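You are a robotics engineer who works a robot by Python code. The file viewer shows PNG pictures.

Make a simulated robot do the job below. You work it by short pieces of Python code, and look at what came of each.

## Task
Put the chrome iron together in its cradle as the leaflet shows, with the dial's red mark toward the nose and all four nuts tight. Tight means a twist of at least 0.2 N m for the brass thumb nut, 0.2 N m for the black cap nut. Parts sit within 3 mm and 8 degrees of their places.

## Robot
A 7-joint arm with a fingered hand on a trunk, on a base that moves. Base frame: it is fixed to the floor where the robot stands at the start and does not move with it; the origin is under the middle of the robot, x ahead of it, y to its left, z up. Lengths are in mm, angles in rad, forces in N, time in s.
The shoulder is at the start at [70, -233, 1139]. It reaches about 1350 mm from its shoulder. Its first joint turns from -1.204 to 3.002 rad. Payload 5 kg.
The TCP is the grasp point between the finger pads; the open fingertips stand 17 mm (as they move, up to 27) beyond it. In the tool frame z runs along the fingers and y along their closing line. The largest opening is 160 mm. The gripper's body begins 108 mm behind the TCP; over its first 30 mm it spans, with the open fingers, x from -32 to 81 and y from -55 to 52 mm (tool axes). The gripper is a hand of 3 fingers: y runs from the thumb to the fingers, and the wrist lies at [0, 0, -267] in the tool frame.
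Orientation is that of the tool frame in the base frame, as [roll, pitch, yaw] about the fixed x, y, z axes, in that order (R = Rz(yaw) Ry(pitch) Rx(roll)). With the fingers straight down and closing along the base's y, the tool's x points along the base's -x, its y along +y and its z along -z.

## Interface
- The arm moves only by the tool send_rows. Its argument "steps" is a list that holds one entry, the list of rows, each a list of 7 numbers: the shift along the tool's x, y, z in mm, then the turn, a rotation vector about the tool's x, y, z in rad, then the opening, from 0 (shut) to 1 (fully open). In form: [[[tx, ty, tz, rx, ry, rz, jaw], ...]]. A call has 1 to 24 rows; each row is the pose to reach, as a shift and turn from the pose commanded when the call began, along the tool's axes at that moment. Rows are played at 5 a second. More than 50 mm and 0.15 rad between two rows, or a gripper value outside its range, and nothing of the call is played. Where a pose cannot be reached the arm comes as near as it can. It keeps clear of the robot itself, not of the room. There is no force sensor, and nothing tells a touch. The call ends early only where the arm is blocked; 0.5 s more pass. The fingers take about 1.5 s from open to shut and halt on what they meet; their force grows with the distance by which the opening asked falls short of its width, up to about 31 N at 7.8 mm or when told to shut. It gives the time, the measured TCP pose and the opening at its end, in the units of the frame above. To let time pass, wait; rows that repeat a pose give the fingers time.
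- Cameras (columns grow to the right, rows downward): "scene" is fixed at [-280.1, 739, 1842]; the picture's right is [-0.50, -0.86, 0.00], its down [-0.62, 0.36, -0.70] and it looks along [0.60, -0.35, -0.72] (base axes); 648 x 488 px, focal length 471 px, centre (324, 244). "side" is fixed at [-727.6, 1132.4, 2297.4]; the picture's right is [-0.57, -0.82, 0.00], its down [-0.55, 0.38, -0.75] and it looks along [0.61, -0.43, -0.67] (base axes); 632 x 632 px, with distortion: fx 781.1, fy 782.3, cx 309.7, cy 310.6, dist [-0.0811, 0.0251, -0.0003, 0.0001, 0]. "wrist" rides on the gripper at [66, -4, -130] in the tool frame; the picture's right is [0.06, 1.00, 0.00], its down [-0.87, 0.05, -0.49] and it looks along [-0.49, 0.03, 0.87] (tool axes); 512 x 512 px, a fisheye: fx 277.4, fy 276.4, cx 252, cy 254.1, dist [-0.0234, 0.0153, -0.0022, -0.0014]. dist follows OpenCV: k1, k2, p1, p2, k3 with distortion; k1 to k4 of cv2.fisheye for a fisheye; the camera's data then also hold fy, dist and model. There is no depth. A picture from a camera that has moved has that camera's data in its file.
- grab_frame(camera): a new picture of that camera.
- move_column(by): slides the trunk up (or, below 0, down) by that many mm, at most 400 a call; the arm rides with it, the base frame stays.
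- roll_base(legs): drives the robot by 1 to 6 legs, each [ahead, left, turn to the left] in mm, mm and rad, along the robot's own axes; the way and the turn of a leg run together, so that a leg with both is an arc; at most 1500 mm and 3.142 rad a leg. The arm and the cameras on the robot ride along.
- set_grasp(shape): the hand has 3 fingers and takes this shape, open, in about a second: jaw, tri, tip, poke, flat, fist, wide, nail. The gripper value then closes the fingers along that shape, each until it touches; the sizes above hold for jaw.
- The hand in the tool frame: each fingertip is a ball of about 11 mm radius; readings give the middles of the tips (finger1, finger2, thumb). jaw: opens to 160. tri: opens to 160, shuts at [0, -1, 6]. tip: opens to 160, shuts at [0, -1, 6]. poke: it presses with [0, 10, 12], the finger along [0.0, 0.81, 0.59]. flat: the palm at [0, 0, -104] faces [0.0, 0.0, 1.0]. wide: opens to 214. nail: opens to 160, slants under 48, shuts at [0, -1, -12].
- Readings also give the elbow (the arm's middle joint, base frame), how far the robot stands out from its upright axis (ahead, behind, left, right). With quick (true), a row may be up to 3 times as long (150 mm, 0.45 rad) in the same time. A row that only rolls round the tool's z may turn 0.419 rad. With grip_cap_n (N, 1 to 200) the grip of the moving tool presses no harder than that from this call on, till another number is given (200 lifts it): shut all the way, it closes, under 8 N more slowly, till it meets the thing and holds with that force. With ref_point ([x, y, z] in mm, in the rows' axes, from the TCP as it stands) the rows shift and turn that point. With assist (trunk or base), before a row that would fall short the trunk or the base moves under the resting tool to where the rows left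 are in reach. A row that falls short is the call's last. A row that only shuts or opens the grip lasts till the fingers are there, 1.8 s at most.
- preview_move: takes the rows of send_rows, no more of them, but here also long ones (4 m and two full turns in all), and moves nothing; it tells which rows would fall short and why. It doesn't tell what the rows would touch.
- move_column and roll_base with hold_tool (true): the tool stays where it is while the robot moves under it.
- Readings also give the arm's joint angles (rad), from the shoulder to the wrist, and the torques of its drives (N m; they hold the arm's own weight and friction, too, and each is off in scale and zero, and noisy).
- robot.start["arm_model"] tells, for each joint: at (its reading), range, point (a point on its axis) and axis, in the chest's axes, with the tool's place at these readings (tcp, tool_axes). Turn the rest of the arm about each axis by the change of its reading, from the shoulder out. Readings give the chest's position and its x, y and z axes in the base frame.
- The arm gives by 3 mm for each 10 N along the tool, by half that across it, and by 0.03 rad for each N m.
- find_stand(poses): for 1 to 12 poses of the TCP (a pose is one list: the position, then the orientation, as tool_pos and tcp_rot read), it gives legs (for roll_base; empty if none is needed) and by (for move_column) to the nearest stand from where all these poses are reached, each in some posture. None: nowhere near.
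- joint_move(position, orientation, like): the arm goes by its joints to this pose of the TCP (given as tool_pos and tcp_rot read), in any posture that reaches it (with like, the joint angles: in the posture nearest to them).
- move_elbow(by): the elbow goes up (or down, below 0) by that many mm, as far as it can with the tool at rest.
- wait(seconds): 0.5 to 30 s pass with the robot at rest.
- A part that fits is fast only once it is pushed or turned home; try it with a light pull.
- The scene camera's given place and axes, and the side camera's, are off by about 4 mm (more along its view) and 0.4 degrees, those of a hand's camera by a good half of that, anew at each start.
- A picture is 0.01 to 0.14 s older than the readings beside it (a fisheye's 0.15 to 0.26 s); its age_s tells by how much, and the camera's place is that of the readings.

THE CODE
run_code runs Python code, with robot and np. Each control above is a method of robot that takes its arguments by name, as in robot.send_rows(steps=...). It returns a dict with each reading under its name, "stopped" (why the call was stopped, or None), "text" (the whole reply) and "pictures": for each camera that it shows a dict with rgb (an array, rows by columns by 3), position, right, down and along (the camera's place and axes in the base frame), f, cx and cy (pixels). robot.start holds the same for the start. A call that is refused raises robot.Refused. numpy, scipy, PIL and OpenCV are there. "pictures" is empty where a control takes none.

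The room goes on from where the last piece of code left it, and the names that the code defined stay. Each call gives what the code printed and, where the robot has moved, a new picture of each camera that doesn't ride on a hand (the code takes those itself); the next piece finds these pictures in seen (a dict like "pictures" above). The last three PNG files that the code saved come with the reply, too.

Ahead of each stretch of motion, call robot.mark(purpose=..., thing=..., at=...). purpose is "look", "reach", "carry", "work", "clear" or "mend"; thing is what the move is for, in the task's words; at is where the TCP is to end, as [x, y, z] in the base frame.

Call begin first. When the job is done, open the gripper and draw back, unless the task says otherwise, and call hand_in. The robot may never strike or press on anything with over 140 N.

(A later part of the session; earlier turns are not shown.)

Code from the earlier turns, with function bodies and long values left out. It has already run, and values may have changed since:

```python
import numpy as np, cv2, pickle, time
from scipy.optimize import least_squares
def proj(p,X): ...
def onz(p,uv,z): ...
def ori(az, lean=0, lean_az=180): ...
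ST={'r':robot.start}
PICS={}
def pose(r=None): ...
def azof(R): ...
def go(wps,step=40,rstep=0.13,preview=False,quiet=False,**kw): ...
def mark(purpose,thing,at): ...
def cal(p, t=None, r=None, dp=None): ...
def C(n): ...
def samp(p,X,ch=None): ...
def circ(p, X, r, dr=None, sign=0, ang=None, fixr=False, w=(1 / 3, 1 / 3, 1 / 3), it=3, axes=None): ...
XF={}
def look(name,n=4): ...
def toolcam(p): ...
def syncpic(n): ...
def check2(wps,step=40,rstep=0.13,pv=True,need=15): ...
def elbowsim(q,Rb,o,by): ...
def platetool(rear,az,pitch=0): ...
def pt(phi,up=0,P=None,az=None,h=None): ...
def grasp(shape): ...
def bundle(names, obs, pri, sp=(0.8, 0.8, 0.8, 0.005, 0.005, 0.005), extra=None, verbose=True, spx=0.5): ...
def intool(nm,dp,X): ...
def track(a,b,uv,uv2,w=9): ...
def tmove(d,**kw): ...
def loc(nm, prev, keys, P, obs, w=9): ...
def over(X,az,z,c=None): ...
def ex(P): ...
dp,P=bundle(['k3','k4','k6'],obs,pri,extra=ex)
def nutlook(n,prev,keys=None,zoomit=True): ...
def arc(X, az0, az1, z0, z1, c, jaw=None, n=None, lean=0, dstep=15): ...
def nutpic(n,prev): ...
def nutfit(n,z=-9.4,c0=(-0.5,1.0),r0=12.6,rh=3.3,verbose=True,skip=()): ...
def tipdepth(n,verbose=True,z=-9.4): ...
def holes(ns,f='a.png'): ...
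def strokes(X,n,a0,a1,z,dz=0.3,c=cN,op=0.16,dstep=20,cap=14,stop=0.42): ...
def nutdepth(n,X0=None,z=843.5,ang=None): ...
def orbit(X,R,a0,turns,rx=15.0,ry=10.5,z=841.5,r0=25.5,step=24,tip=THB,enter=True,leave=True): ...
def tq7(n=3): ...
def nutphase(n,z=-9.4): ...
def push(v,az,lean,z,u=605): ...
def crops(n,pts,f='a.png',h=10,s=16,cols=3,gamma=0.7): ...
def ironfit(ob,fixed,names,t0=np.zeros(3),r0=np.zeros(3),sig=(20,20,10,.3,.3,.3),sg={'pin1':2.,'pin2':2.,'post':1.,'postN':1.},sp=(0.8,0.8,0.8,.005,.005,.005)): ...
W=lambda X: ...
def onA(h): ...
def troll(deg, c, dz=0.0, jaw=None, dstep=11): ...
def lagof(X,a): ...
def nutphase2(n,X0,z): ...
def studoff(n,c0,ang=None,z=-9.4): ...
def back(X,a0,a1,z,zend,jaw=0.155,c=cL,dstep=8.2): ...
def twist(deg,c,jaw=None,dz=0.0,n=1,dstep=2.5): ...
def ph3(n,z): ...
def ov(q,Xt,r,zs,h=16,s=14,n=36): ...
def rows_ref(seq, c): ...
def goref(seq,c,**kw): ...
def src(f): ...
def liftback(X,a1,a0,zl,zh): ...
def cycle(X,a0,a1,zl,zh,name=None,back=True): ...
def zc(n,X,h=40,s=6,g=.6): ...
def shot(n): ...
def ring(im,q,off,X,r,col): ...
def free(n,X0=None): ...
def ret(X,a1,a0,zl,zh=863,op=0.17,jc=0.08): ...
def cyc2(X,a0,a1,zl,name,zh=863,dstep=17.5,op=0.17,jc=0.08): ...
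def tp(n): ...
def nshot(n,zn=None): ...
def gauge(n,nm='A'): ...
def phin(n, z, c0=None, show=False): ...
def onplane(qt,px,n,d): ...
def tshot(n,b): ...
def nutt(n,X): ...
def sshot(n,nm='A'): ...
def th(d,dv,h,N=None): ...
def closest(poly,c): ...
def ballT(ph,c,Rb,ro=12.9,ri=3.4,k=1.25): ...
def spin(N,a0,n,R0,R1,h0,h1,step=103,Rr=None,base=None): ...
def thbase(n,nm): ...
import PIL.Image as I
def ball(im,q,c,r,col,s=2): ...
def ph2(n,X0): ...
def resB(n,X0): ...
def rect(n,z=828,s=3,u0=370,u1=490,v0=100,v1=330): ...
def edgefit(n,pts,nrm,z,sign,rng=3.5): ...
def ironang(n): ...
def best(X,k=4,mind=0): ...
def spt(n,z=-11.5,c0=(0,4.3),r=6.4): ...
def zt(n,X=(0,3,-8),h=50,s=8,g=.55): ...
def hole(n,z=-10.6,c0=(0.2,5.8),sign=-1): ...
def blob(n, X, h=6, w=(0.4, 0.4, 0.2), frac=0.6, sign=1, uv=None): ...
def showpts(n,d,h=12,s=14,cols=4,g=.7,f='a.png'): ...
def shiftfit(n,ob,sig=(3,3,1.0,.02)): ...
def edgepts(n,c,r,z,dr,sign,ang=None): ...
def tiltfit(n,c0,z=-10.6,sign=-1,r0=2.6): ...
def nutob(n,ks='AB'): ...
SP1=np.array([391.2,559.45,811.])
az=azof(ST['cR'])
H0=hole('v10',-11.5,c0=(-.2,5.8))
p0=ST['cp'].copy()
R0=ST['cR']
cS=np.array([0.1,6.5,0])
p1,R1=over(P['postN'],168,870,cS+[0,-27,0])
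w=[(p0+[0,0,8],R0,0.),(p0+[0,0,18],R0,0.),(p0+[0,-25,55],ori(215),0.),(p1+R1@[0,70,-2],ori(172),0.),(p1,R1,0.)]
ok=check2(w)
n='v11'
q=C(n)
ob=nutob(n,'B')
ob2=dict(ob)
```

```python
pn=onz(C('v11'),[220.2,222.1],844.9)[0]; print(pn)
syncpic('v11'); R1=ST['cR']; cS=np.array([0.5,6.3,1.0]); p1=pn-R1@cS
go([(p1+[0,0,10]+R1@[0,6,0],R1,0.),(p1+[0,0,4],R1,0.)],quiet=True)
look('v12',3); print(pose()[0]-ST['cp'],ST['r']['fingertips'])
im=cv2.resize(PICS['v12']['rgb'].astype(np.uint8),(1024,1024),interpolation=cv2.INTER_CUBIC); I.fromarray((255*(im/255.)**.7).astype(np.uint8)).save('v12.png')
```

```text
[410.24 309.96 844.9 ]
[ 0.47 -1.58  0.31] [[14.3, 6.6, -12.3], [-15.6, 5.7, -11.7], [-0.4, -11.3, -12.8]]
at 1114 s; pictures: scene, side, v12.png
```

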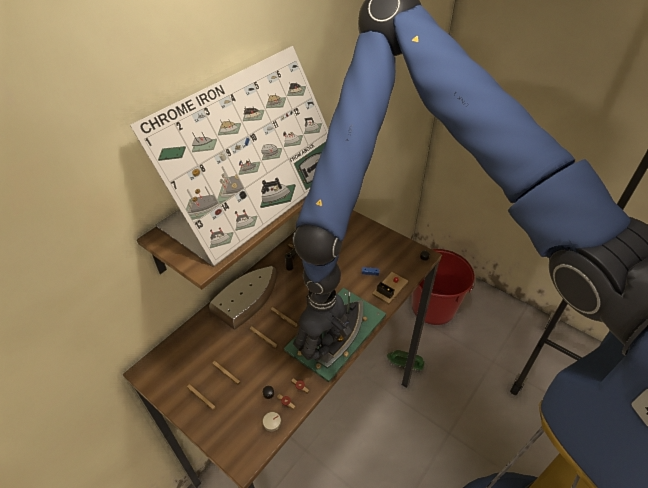

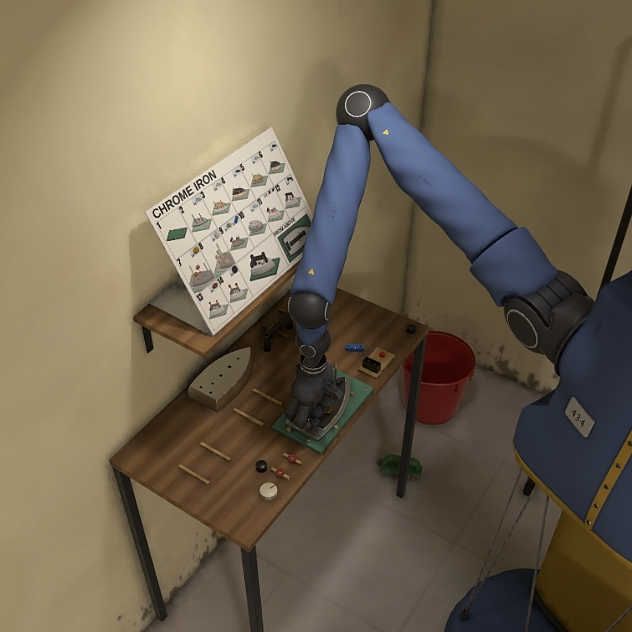

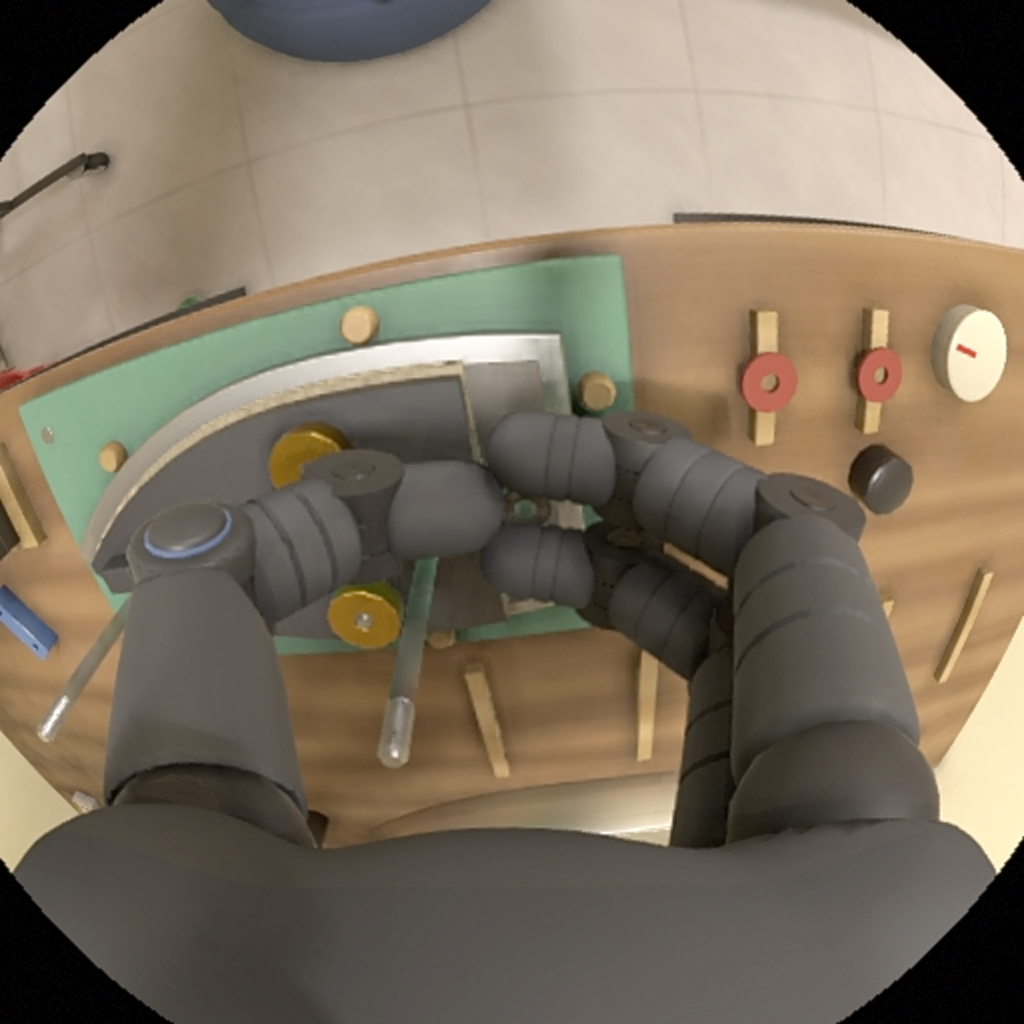

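```python
def match(a,b,X,h=8,s=5,rng=4):
    X=np.array(X,float)
    def pt(n,hh):
        g=np.arange(-hh,hh+1e-6,1/s); A_,B_=np.meshgrid(g,g); o=samp(C(n),np.dstack([X[0]+A_,X[1]+B_,A_*0+X[2]])).astype(np.float32); return np.log(o+8)
    r=cv2.matchTemplate(pt(b,h+rng),pt(a,h),cv2.TM_CCOEFF_NORMED); j,i=np.unravel_index(r.argmax(),r.shape)
    if not(0<i<r.shape[1]-1 and 0<j<r.shape[0]-1): return None,0
    di=.5*(r[j,i-1]-r[j,i+1])/(r[j,i-1]-2*r[j,i]+r[j,i+1]); dj=.5*(r[j-1,i]-r[j+1,i])/(r[j-1,i]-2*r[j,i]+r[j+1,i])
    return X+[(i+di)/s-rng,(j+dj)/s-rng,0],r.max()
def relpose(a,b,L,extra={},sp=(1.1,1.1,1.1,.005,.005,.005),vb=True):
    # points given in picture a's frame; returns a function giving them in b's tool frame
    o=[]
    for X in L:
        h=X[3] if len(X)>3 else 8; Y,c=match(a,b,X[:3],h)
        if Y is not None and c>.6: o.append((np.array(X[:3],float),np.ravel(proj(C(b),Y)),c))
    o+=[(np.array(X,float),np.array(u,float),1) for X,u in extra.values()]
    f=lambda x:np.concatenate([(np.ravel(proj(cal(PICS[b],dp=x),X))-u)/.35 for X,u,c in o]+[x/np.array(sp)])
    s=least_squares(f,np.zeros(6),x_scale=[1,1,1,.01,.01,.01],loss='soft_l1',f_scale=1.5)
    if vb: print('dp',s.x[:3].round(2),np.degrees(s.x[3:]).round(2),'res',(s.fun[:-6]*.35).round(1).reshape(-1,2).tolist(),[round(float(c),2) for _,_,c in o])
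    return lambda X:intool(b,{b:s.x},X)
w1=circ(C('v11'),[395,385,807],10,dr=6,sign=-1,w=(1,-1,0),it=5); w2=circ(C('v11'),[395,435,807],10,dr=6,sign=-1,w=(1,-1,0),it=5); print(w1[:2],w2[:2])
LM=[XF['pegRN'],XF['pegSN'],XF['pegNN'],XF['scrN'],np.r_[w1[0],12],np.r_[w2[0],12],[384,296,830,6],[381,327,820,6],[357,349,810,6],[357,99,810,6]]
f=relpose('v11','v12',LM); print(f(pn), hole('v12',-11,(.5,6.3)))
ob=nutob('v12','A'); print(ob, onz(C('v12'),ob['A'],843.2)[0], f(P['A']), f(P['rear']))
```

```text
(array([399.47, 387.56, 807.  ]), np.float64(10.227665641277008)) (array([393.43, 430.46, 807.  ]), np.float64(9.777092906485862))
dp [-0.45  2.36 -0.12] [-0.01  0.16 -0.33] res [[-0.8, 0.4], [-0.2, -0.4], [-0.1, -0.2], [0.0, 0.2], [0.2, -0.3], [-0.0, -0.2], [0.7, 0.1], [0.1, 0.4], [0.0, -0.1]] [0.72, 0.97, 0.99, 0.9, 0.89, 0.97, 0.95, 0.96, 0.99]
[0.38 5.52 5.19] (array([  0.28,   6.21, -11.  ]), np.float64(2.77))
{'A': array([180.94, 311.09])} [456.55 248.36 843.2 ] [-56.19 -41.38   6.81] [-22.02 -18.33 -69.92]
at 1114 s; pictures: none, as the robot has not moved
```

```python
R1=ST['cR']; p1=ST['cp'].copy()
go([(p1+R1@[0.1,-0.8,2],R1,0.),(p1+R1@[0.1,-0.7,5],R1,0.),(p1+R1@[0.1,-0.7,8],R1,0.),(p1+R1@[0.1,-0.7,11],R1,0.)],quiet=True)
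look('v13',2); print(pose()[0],pose()[0]-ST['cp'],ST['r']['fingertips'],hole('v13',-11,c0=(0.4,6.3)))
I.fromarray(np.hstack([zt(n,X=(0,7,-8),h=25,s=12,g=.4) for n in ['v12','v13']])).save('a.png')
```

```text
[410.   302.94 838.5 ] [ 0.77 -0.11 -0.38] [[14.3, 6.6, -12.3], [-14.9, 4.9, -11.8], [-0.4, -11.3, -12.8]] (array([ -0.22,   6.83, -11.  ]), np.float64(1.8))
at 1116 s; pictures: scene, side, a.png
```

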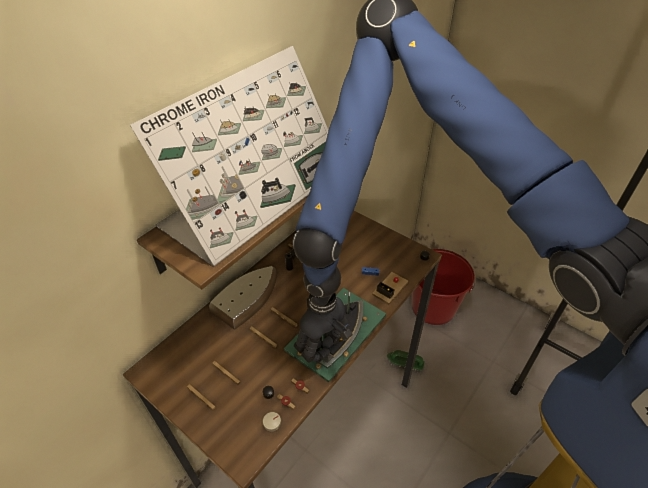

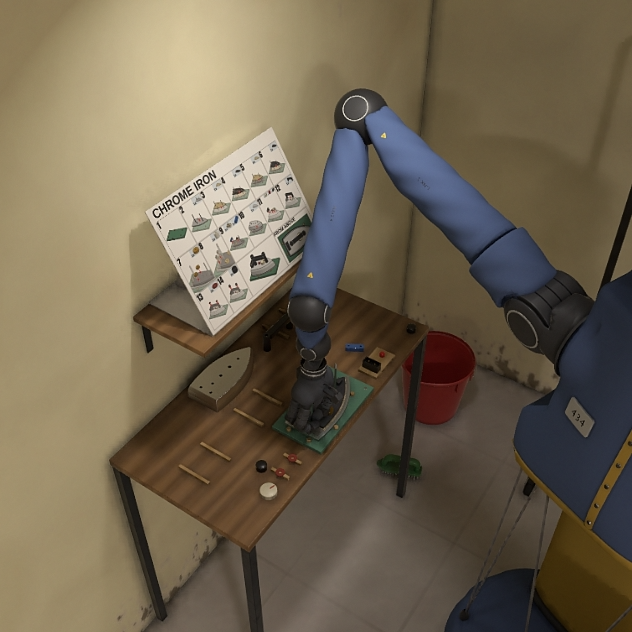

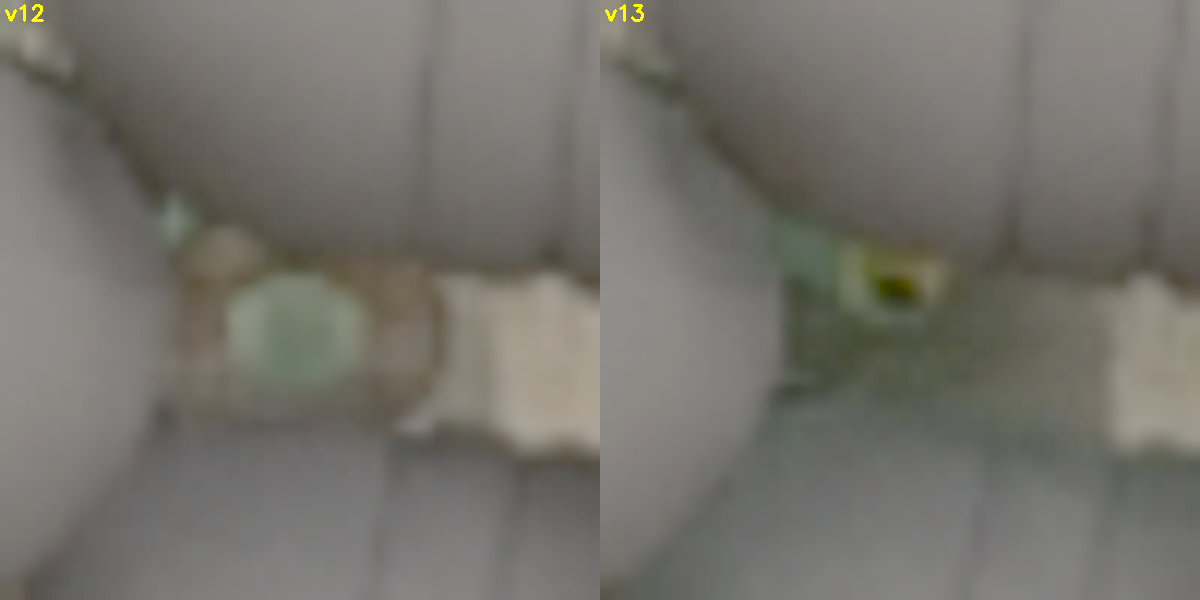

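```python
mark('clear','white ceramic spacer',ST['cp']+[0,0,30])
go([(ST['cp']+[0,0,2],None,0.13)],quiet=True)
go([(ST['cp']+[0,0,32],None,0.2)],quiet=True)
look('v14',2); print(pose()[0]-ST['cp'],ST['r']['fingertips'])
im=cv2.resize(PICS['v14']['rgb'].astype(np.uint8),(1024,1024),interpolation=cv2.INTER_CUBIC); I.fromarray((255*(im/255.)**.7).astype(np.uint8)).save('v14.png')
```

```text
[-0.85 -0.13 -0.68] [[14.2, 25.7, -12.5], [-14.9, 26.2, -12.0], [-0.3, -27.5, -12.9]]
at 1118 s; pictures: scene, side, v14.png
```

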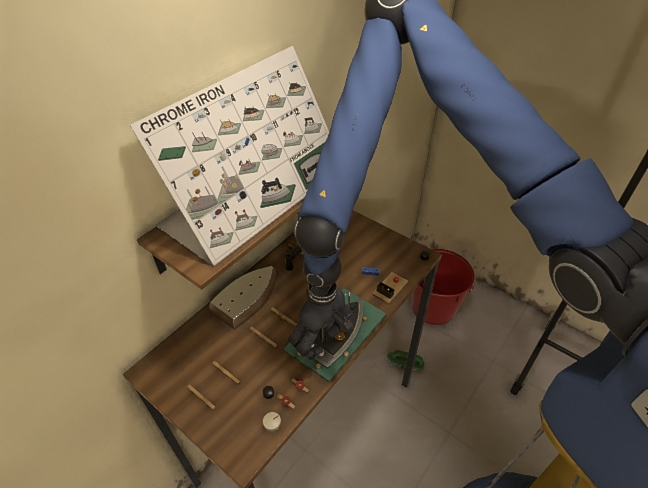

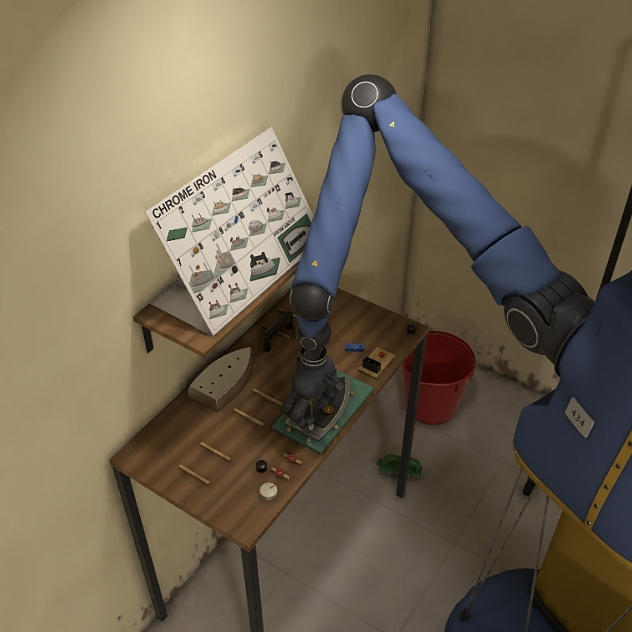

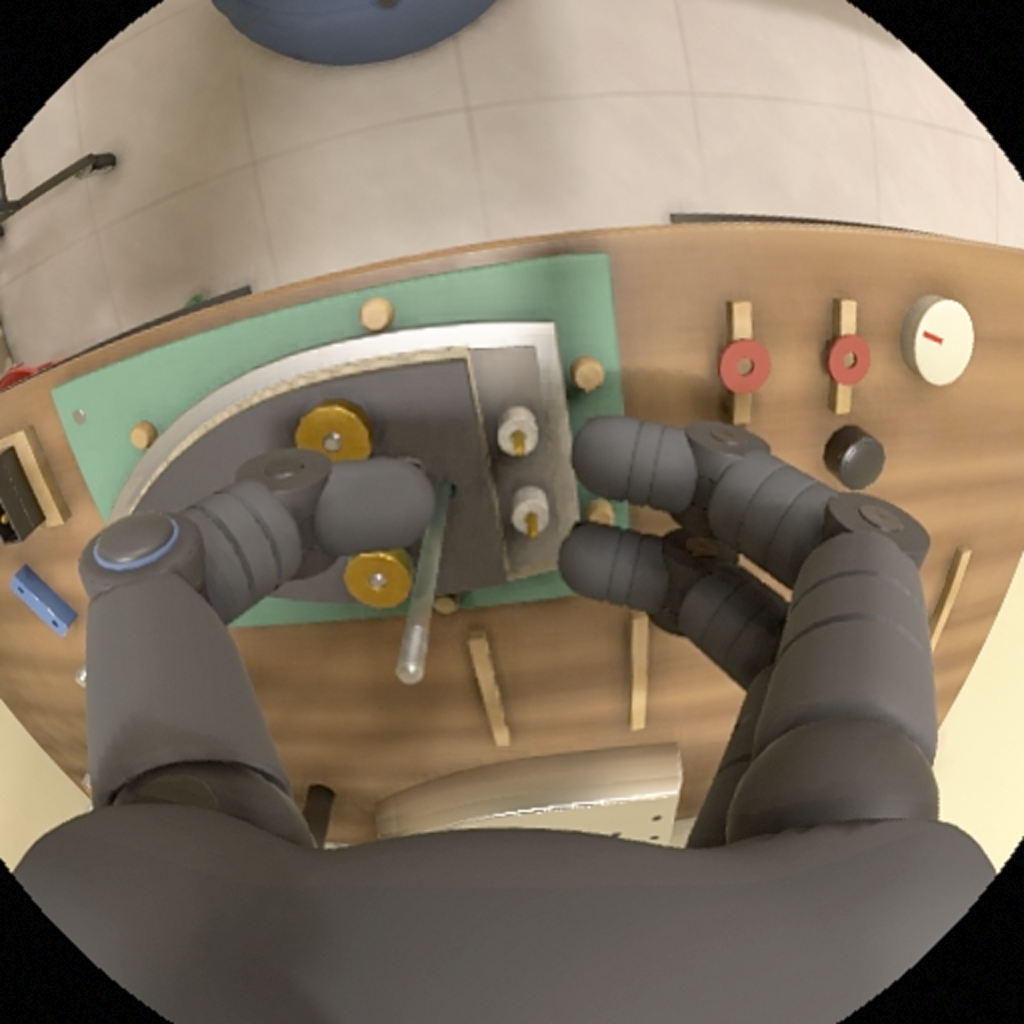

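```python
def topv(n,u0,u1,v0,v1,z,s=5,g=.7,step=10):
    U_,V_=np.meshgrid(np.arange(u0,u1,1/s),np.arange(v1,v0,-1/s)); o=samp(C(n),np.dstack([U_,V_,U_*0+z])); im=np.ascontiguousarray(np.clip(255*(np.clip(o,0,255)/255.)**g,0,255).astype(np.uint8))
    for u in range(int(np.ceil(u0/step))*step,int(u1),step):
        x=int((u-u0)*s); cv2.line(im,(x,0),(x,8),(255,255,0),1)
        if u%(2*step)==0: cv2.putText(im,str(u),(x-14,22),0,.45,(255,255,0),1)
    for v in range(int(np.ceil(v0/step))*step,int(v1),step):
        y=int((v1-v)*s); cv2.line(im,(0,y),(8,y),(255,255,0),1)
        if v%(2*step)==0: cv2.putText(im,str(v),(10,y+4),0,.45,(255,255,0),1)
    cv2.putText(im,'%s z%g'%(n,z),(im.shape[1]-130,im.shape[0]-8),0,.6,(255,255,0),2); return im
I.fromarray(np.vstack([np.hstack([topv(n,360,520,-60,80,811,4.5) for n in r]) for r in [('h1','h11'),('v0','g9')]])).save('a.png')
I.fromarray(np.hstack([topv(n,670,740,-180,-110,812,7) for n in ['k26','k27','A3']])).save('b.png')
```

```text
at 1118 s; pictures: a.png, b.png
```

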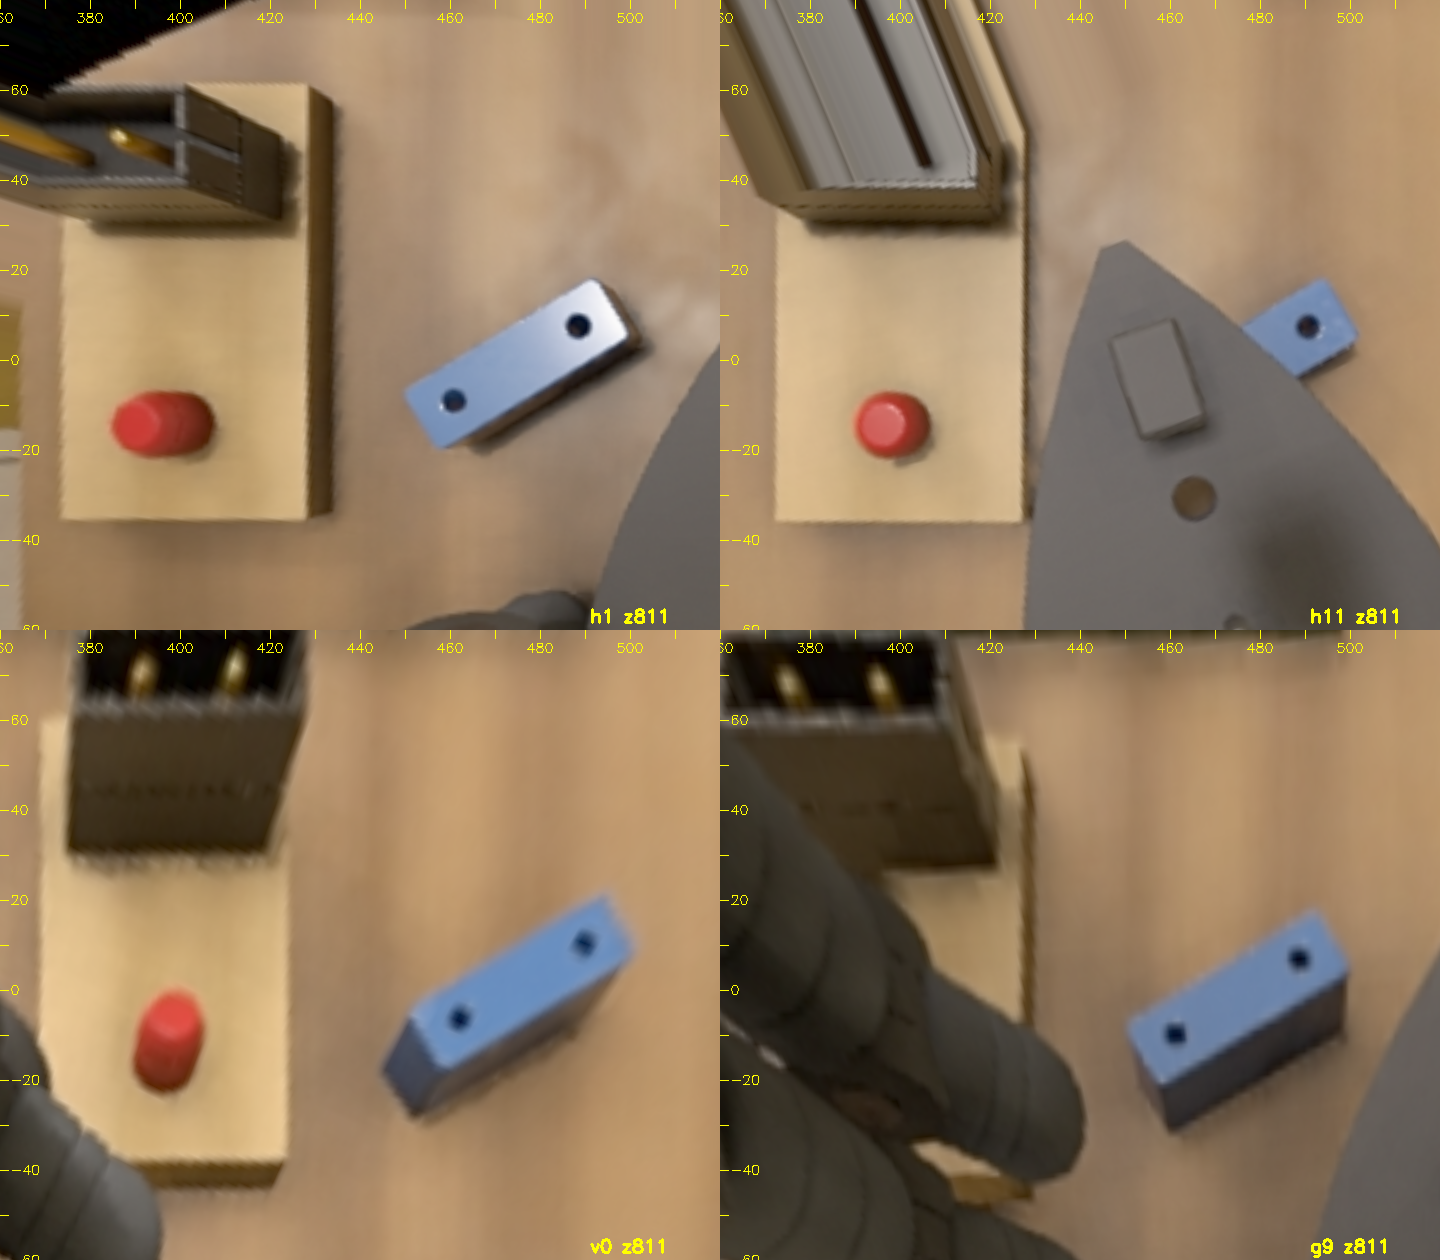

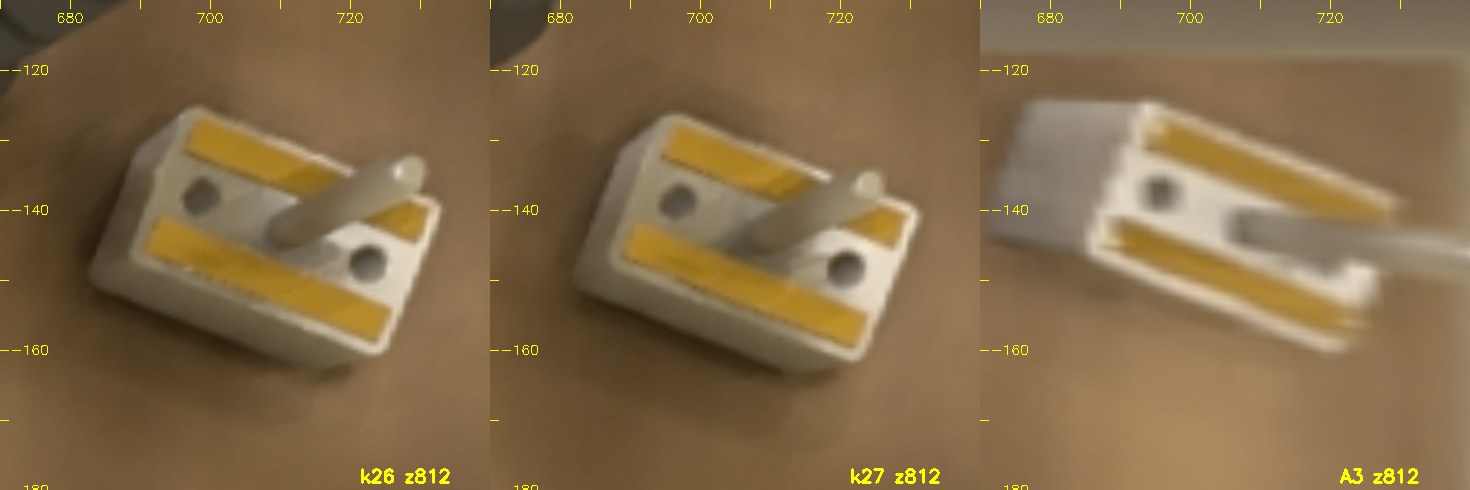

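```python
syncpic('v14'); p0=ST['cp'].copy(); BL=np.array([475,-0.5,811.7]); cB=np.array([-0.3,0.,0])
p1,R1=over(BL,391,836,cB)
w=[(p0+[0,0,70],ST['cR'],.2),(np.r_[415,270,952],ori(200),.2),(np.r_[425,170,952],ori(260),.2),(np.r_[445,70,935],ori(325),.2),(np.r_[468,10,880],ori(380),.2),(p1,R1,.2)]
ok=check2(w+[(p1-[0,0,36],R1,.2)],rstep=.145)
if ok:
    mark('reach','blue block',p1-[0,0,36])
    go(w,quiet=True,rstep=.145)
    look('w0',3); print(pose()[0]-ST['cp'],azof(pose()[1]),ST['r']['fingertips'],ST['r']['joint angles'])
    im=cv2.resize(PICS['w0']['rgb'].astype(np.uint8),(1024,1024),interpolation=cv2.INTER_CUBIC); I.fromarray((255*(im/255.)**.8).astype(np.uint8)).save('w0.png')
```

```text
sim q [ 0.14  2.16 -1.43  2.17 -0.25  0.01 -2.45] elb [ 402.  -87. 1571.] err 0.0 {'shelf': 37, 'studs': 64, 'parts': 65, 'leaflet': 38} margin 0.11 j4
32 rows: every row is in reach
[ 1.93 -1.33  0.8 ] 31.111046695444166 [[14.2, 25.7, -12.5], [-14.9, 26.2, -12.0], [-0.3, -27.5, -12.9]] [0.129, 2.232, -1.421, 2.201, -0.248, 0.042, -2.445]
at 1127 s; pictures: scene, side, w0.png
```

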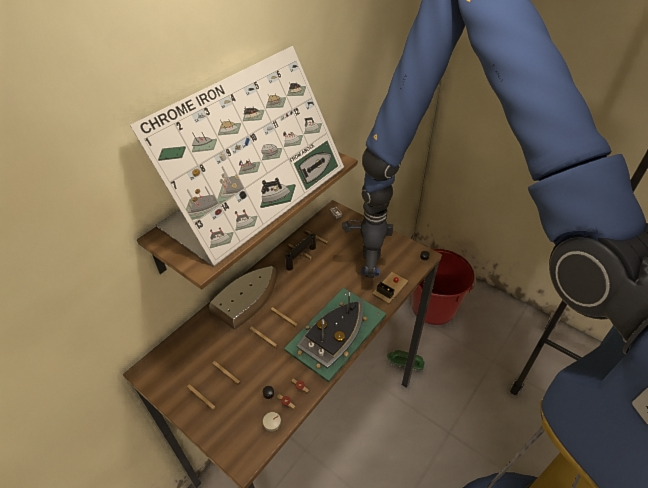

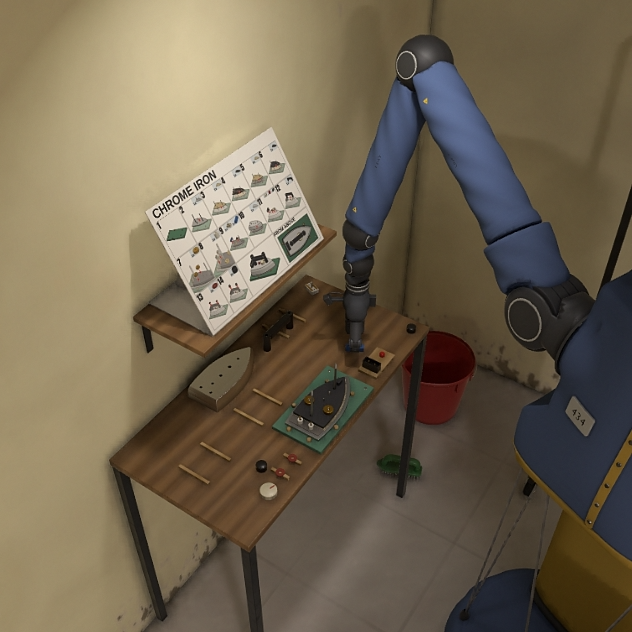

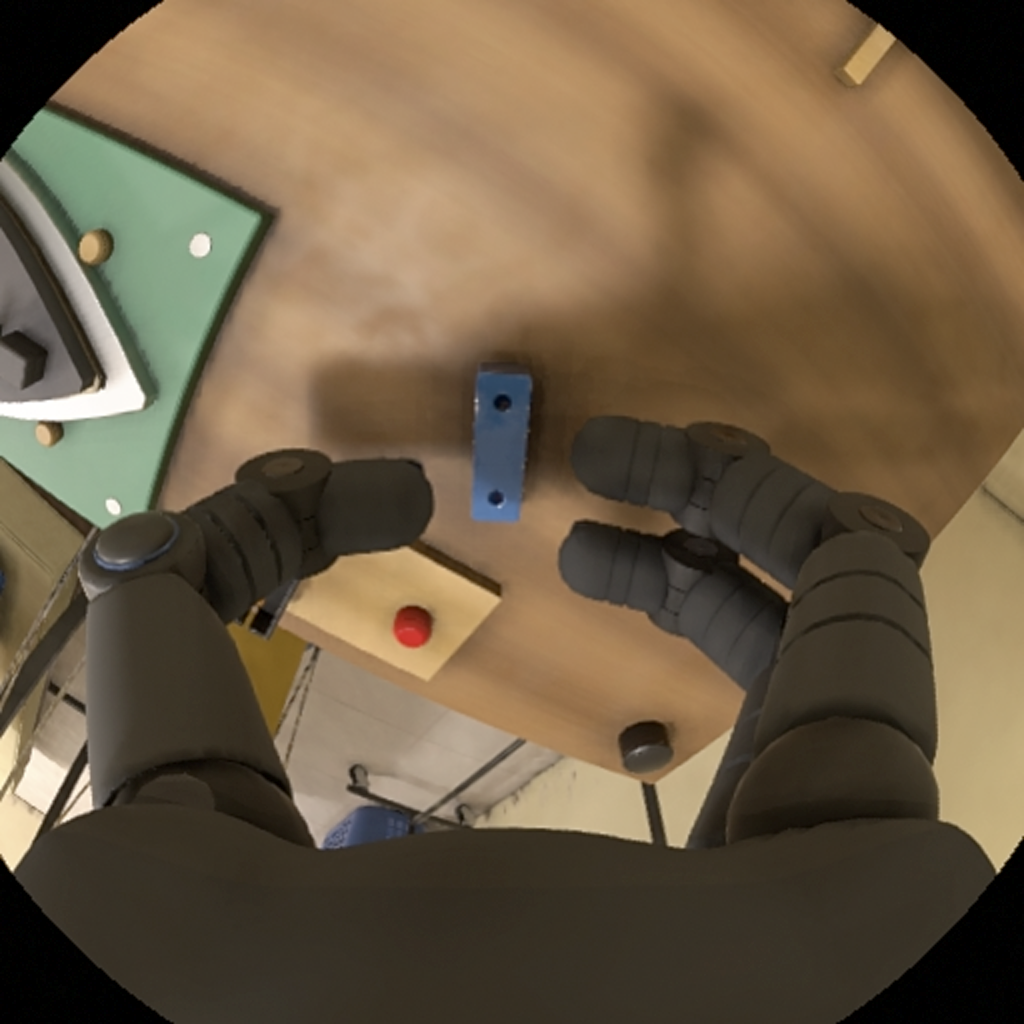

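```python
def two(n,Xs,z,L,r=2.5,sign=1,tool=False,dr=2):
    q=toolcam(PICS[n]) if tool else C(n); o=[circ(q,np.r_[X[:2],z],r,dr=dr,sign=sign,it=6) for X in Xs]; H=np.array([x[0] for x in o])
    d=np.linalg.norm(H[0]-H[1]); c=q['position']; Hs=c+(H-c)*L/d
    print(n,'holes',H.round(2).tolist(),'r',[round(x[1],2) for x in o],'d %.2f'%d,'scaled',Hs.round(2).tolist(),'ang %.2f'%np.degrees(np.arctan2(*(H[1]-H[0])[1::-1]))); return H,Hs
H,Hs=two('w0',[(461.3,-8.8),(488.7,7.7)],811.5,32,dr=3)
syncpic('w0'); BL=H.mean(0); az=np.degrees(np.arctan2(*(H[1]-H[0])[1::-1]))
p1,R1=over(BL,az,799.3,np.array([0.5,0,0]))
go([(np.r_[p1[:2],815],R1,.19),(np.r_[p1[:2],803],R1,.19),(p1,R1,.19)],quiet=True)
look('w1',2); print(pose()[0]-ST['cp'],ST['r']['fingertips'],ST['r']['joint torques'])
H,Hs=two('w1',[(-16,0),(16,0)],-11.5,32,tool=True,dr=3)
I.fromarray(zt('w1',X=(0,0,-8),h=70,s=6)).save('a.png')
```

```text
w0 holes [[462.69, -9.7, 811.5], [490.24, 6.56, 811.5]] r [np.float64(2.47), np.float64(2.61)] d 31.99 scaled [[462.67, -9.71, 811.46], [490.23, 6.55, 811.46]] ang 30.55
[-0.75  1.32 -0.5 ] [[15.1, 25.9, -12.7], [-14.9, 26.2, -12.0], [0.1, -26.6, -13.0]] [2.19, 45.51, 4.26, -2.4, -0.11, -0.01, 0.18]
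w1 holes [[-16.47, 0.26, -11.5], [15.97, 0.42, -11.5]] r [np.float64(2.42), np.float64(2.65)] d 32.43 scaled [[-15.35, 0.21, -13.08], [16.65, 0.37, -13.08]] ang 0.29
at 1128 s; pictures: scene, side, a.png
```

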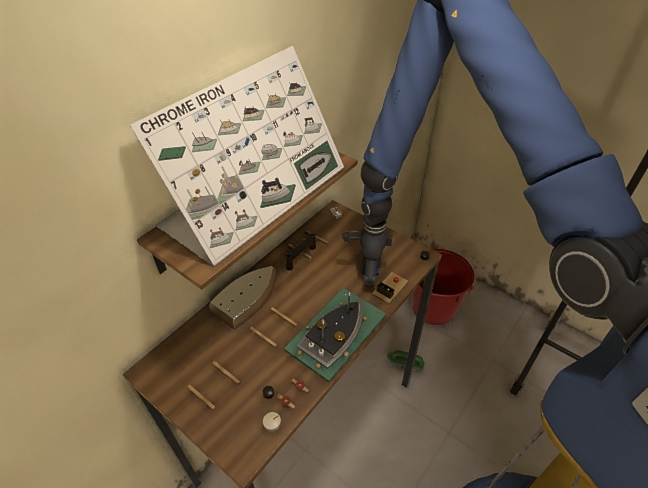

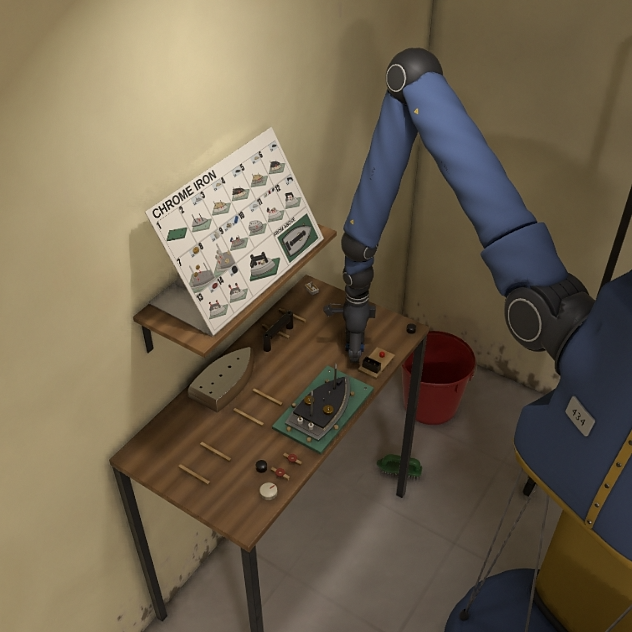

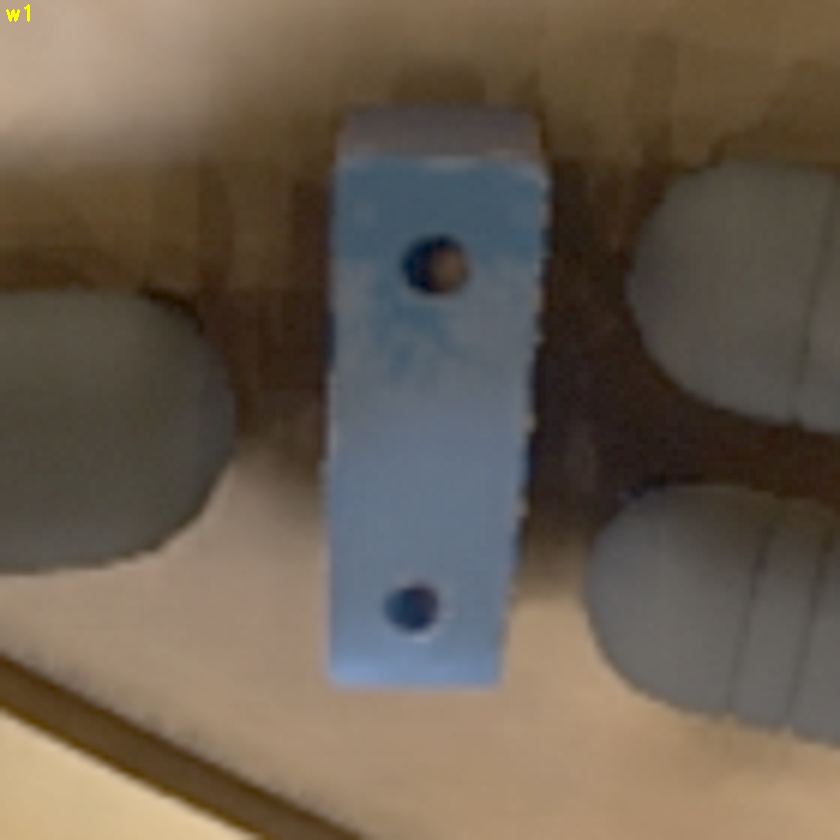

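```python
go([(None,None,0.)],quiet=True,grip_cap_n=4); print(ST['r']['fingertips'],ST['r']['opening'])
p0=ST['cp'].copy(); R0=ST['cR']; mark('carry','blue block',[426,309,840])
go([(p0+[0,0,8],R0,0.),(p0+[0,0,16],R0,0.),(p0+[0,0,34],R0,0.)],quiet=True)
look('w2',3); print(ST['r']['fingertips'],ST['r']['opening'])
H,Hs=two('w2',[(-15.4,0),(16.6,0)],-12.5,32,tool=True,dr=2.5)
I.fromarray(zt('w2',X=(0,0,-8),h=70,s=6)).save('a.png')
```

```text
[[15.1, 16.1, -12.1], [-14.8, 15.7, -12.0], [-0.5, -19.9, -13.4]] 13.2
[[15.1, 15.2, -11.8], [-14.5, 15.1, -12.0], [0.2, -20.3, -13.0]] 12.1
w2 holes [[-15.87, -1.72, -12.5], [16.07, -1.8, -12.5]] r [np.float64(2.45), np.float64(2.59)] d 31.94 scaled [[-16.03, -1.71, -12.27], [15.97, -1.79, -12.27]] ang -0.14
at 1131 s; pictures: scene, side, a.png
```

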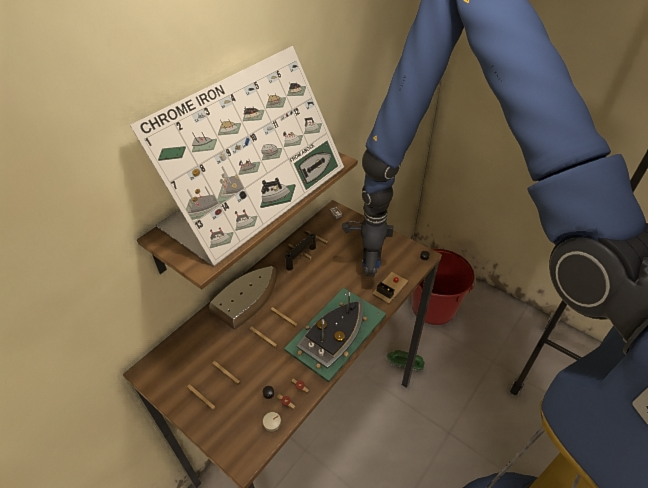

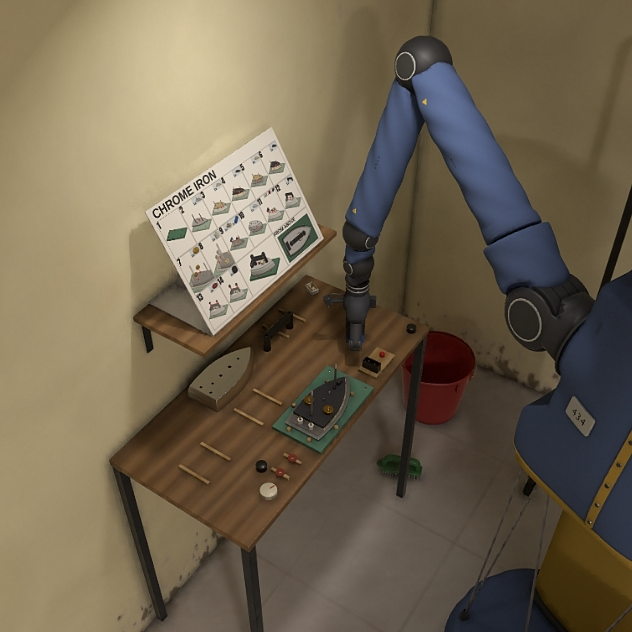

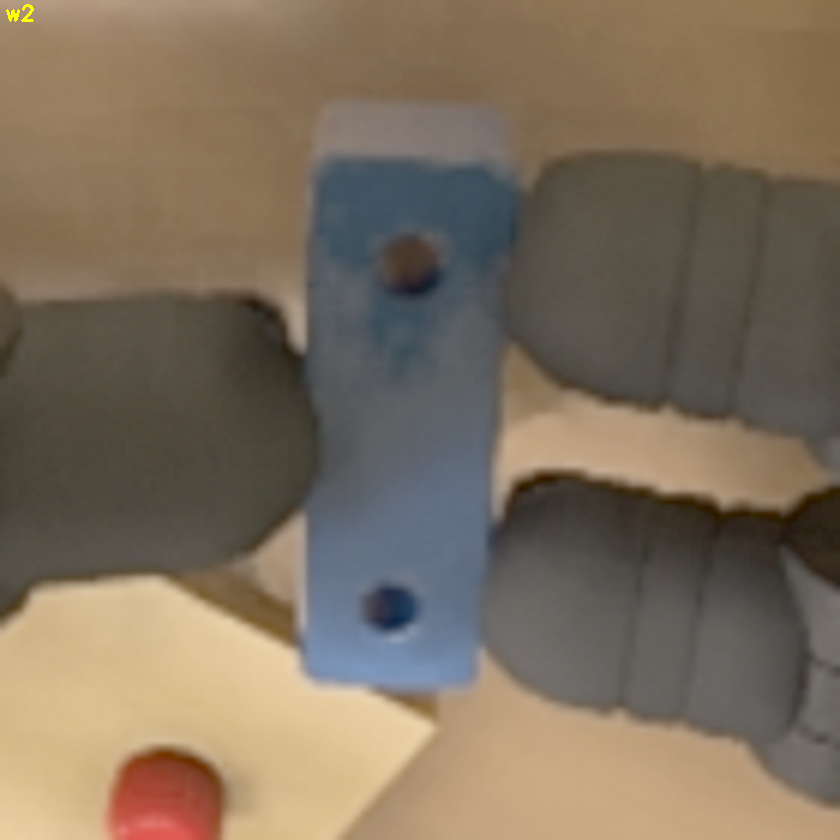

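```python
syncpic('w2'); mid=np.array([426.2,309.5,844.9]); cB=np.array([0,-1.75,0])
p1,R1=over(mid,360,930,cB)
w=[(np.r_[462,40,900],ori(385),0.),(np.r_[445,130,945],ori(374),0.),(np.r_[p1[0],p1[1]-25,945],ori(361),0.),(p1,R1,0.)]
ok=check2(w+[(np.r_[p1[:2],838],R1,0.)])
if ok:
    go(w,quiet=True)
    look('w3',3); print(pose()[0]-ST['cp'],azof(pose()[1]),ST['r']['fingertips'],ST['r']['joint angles'])
    H,Hs=two('w3',[(-16,-1.7),(16,-1.8)],-12.3,32,tool=True,dr=2)
    im=cv2.resize(PICS['w3']['rgb'].astype(np.uint8),(1024,1024),interpolation=cv2.INTER_CUBIC); I.fromarray((255*(im/255.)**.8).astype(np.uint8)).save('w3.png')
```

```text
sim q [-0.37  2.14 -0.43  2.27 -0.6  -0.04 -1.33] elb [ 465.   72. 1551.] err 0.0 {'shelf': 42, 'studs': 10, 'parts': 88, 'leaflet': 47} margin 0.15 j4
   NOT CLEAR
at 1131 s; pictures: none, as the robot has not moved
```

```python
ok=check2(w)
if ok:
    go(w,quiet=True)
    look('w3',3); print(pose()[0]-ST['cp'],azof(pose()[1]),ST['r']['fingertips'],ST['r']['joint angles'])
    H,Hs=two('w3',[(-16,-1.7),(16,-1.8)],-12.3,32,tool=True,dr=2)
    im=cv2.resize(PICS['w3']['rgb'].astype(np.uint8),(1024,1024),interpolation=cv2.INTER_CUBIC); I.fromarray((255*(im/255.)**.8).astype(np.uint8)).save('w3.png')
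```

```text
sim q [-0.18  2.28 -0.5   2.33 -0.61  0.11 -1.3 ] elb [ 409.   52. 1633.] err 0.0 {'shelf': 42, 'leaflet': 47} margin 0.15 j4
10 rows: every row is in reach
[ 1.29  0.74 -0.4 ] 359.9421426403274 [[15.1, 15.2, -11.8], [-14.5, 15.1, -12.0], [0.2, -20.3, -13.0]] [-0.173, 2.269, -0.506, 2.335, -0.618, 0.089, -1.299]
w3 holes [[-15.94, -1.59, -12.3], [16.27, -1.71, -12.3]] r [np.float64(2.5), np.float64(2.63)] d 32.21 scaled [[-15.39, -1.6, -13.07], [16.61, -1.72, -13.07]] ang -0.22
at 1134 s; pictures: scene, side, w3.png
```

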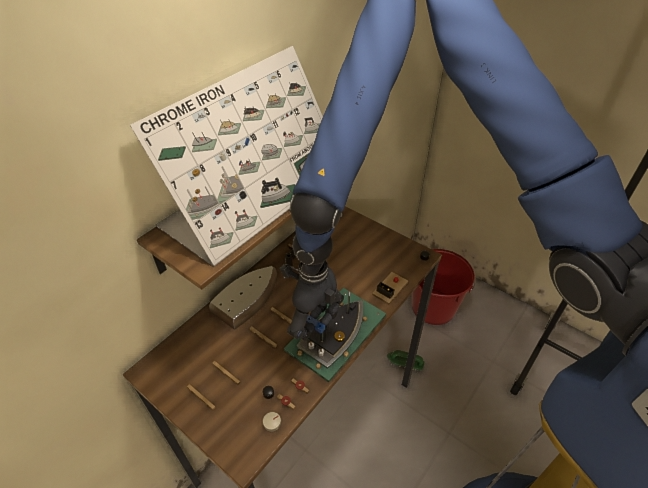

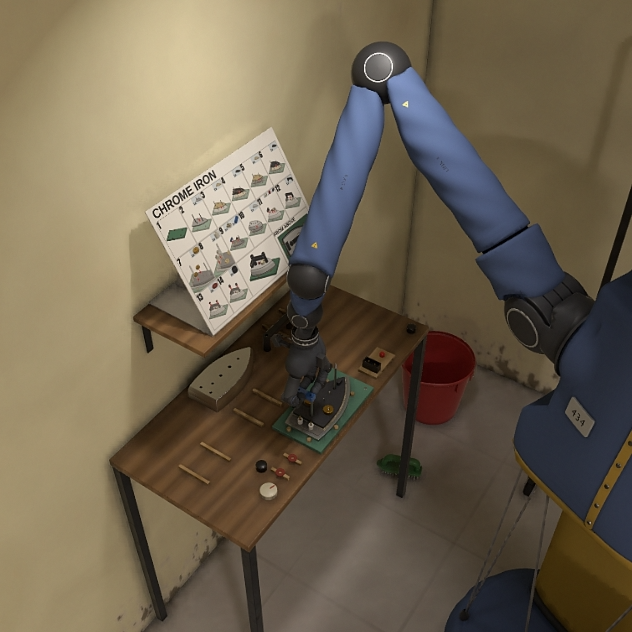

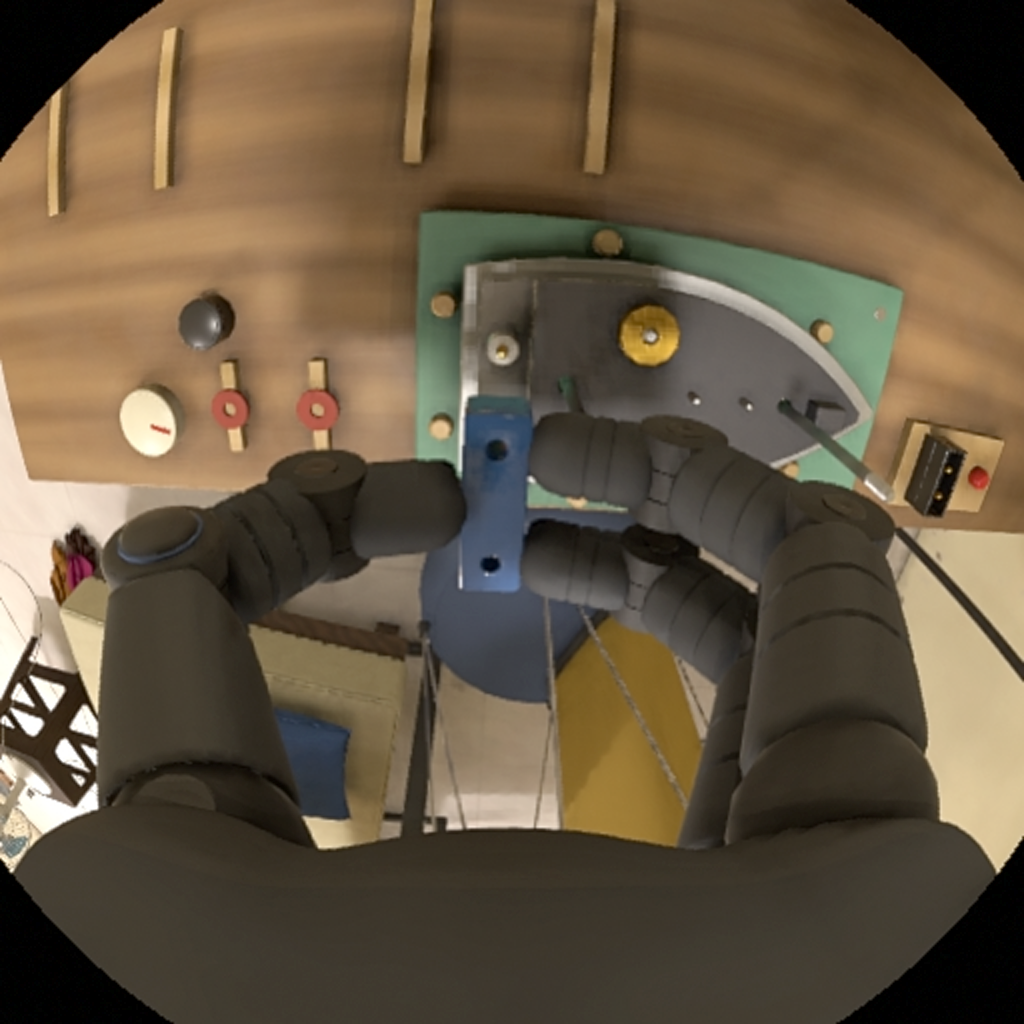

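```python
n='w3'; q=C(n); ob=nutob(n,'A'); ob['post']=blob(n,P['post'],w=(.6,.4,-1),frac=.5,h=5)
ob2=dict(ob)
for k in ['post','A','front','pin1','pin2']: ob2['p'+k]=np.ravel(proj(q,P[k]))
ob2['rearb']=np.ravel(proj(q,np.r_[P['rear'][:2],830.3])); ob2['frontb']=np.ravel(proj(q,np.r_[P['front'][:2],830.3]))
showpts(n,ob2,cols=5,s=12); print(ob2)
o14={k:blob('v14',P[k],w=(.6,.4,-1),frac=.5,h=5) for k in ['post','postN']}; showpts('v14',o14,cols=2,f='b.png'); print({k:onz(C('v14'),u,844.7)[0] for k,u in o14.items()})
```

```text
{'A': array([325.15, 167.74]), 'post': array([250.34, 176.67]), 'ppost': array([250.35, 178.82]), 'pA': array([322.81, 168.07]), 'pfront': array([443.35, 248.19]), 'ppin1': array([345.76, 201.87]), 'ppin2': array([372.3 , 205.32]), 'rearb': array([281.59, 193.65]), 'frontb': array([390.92, 203.72])}
{'post': array([439.69, 309.36, 844.7 ]), 'postN': array([409.61, 308.72, 844.7 ])}
at 1134 s; pictures: a.png, b.png
```

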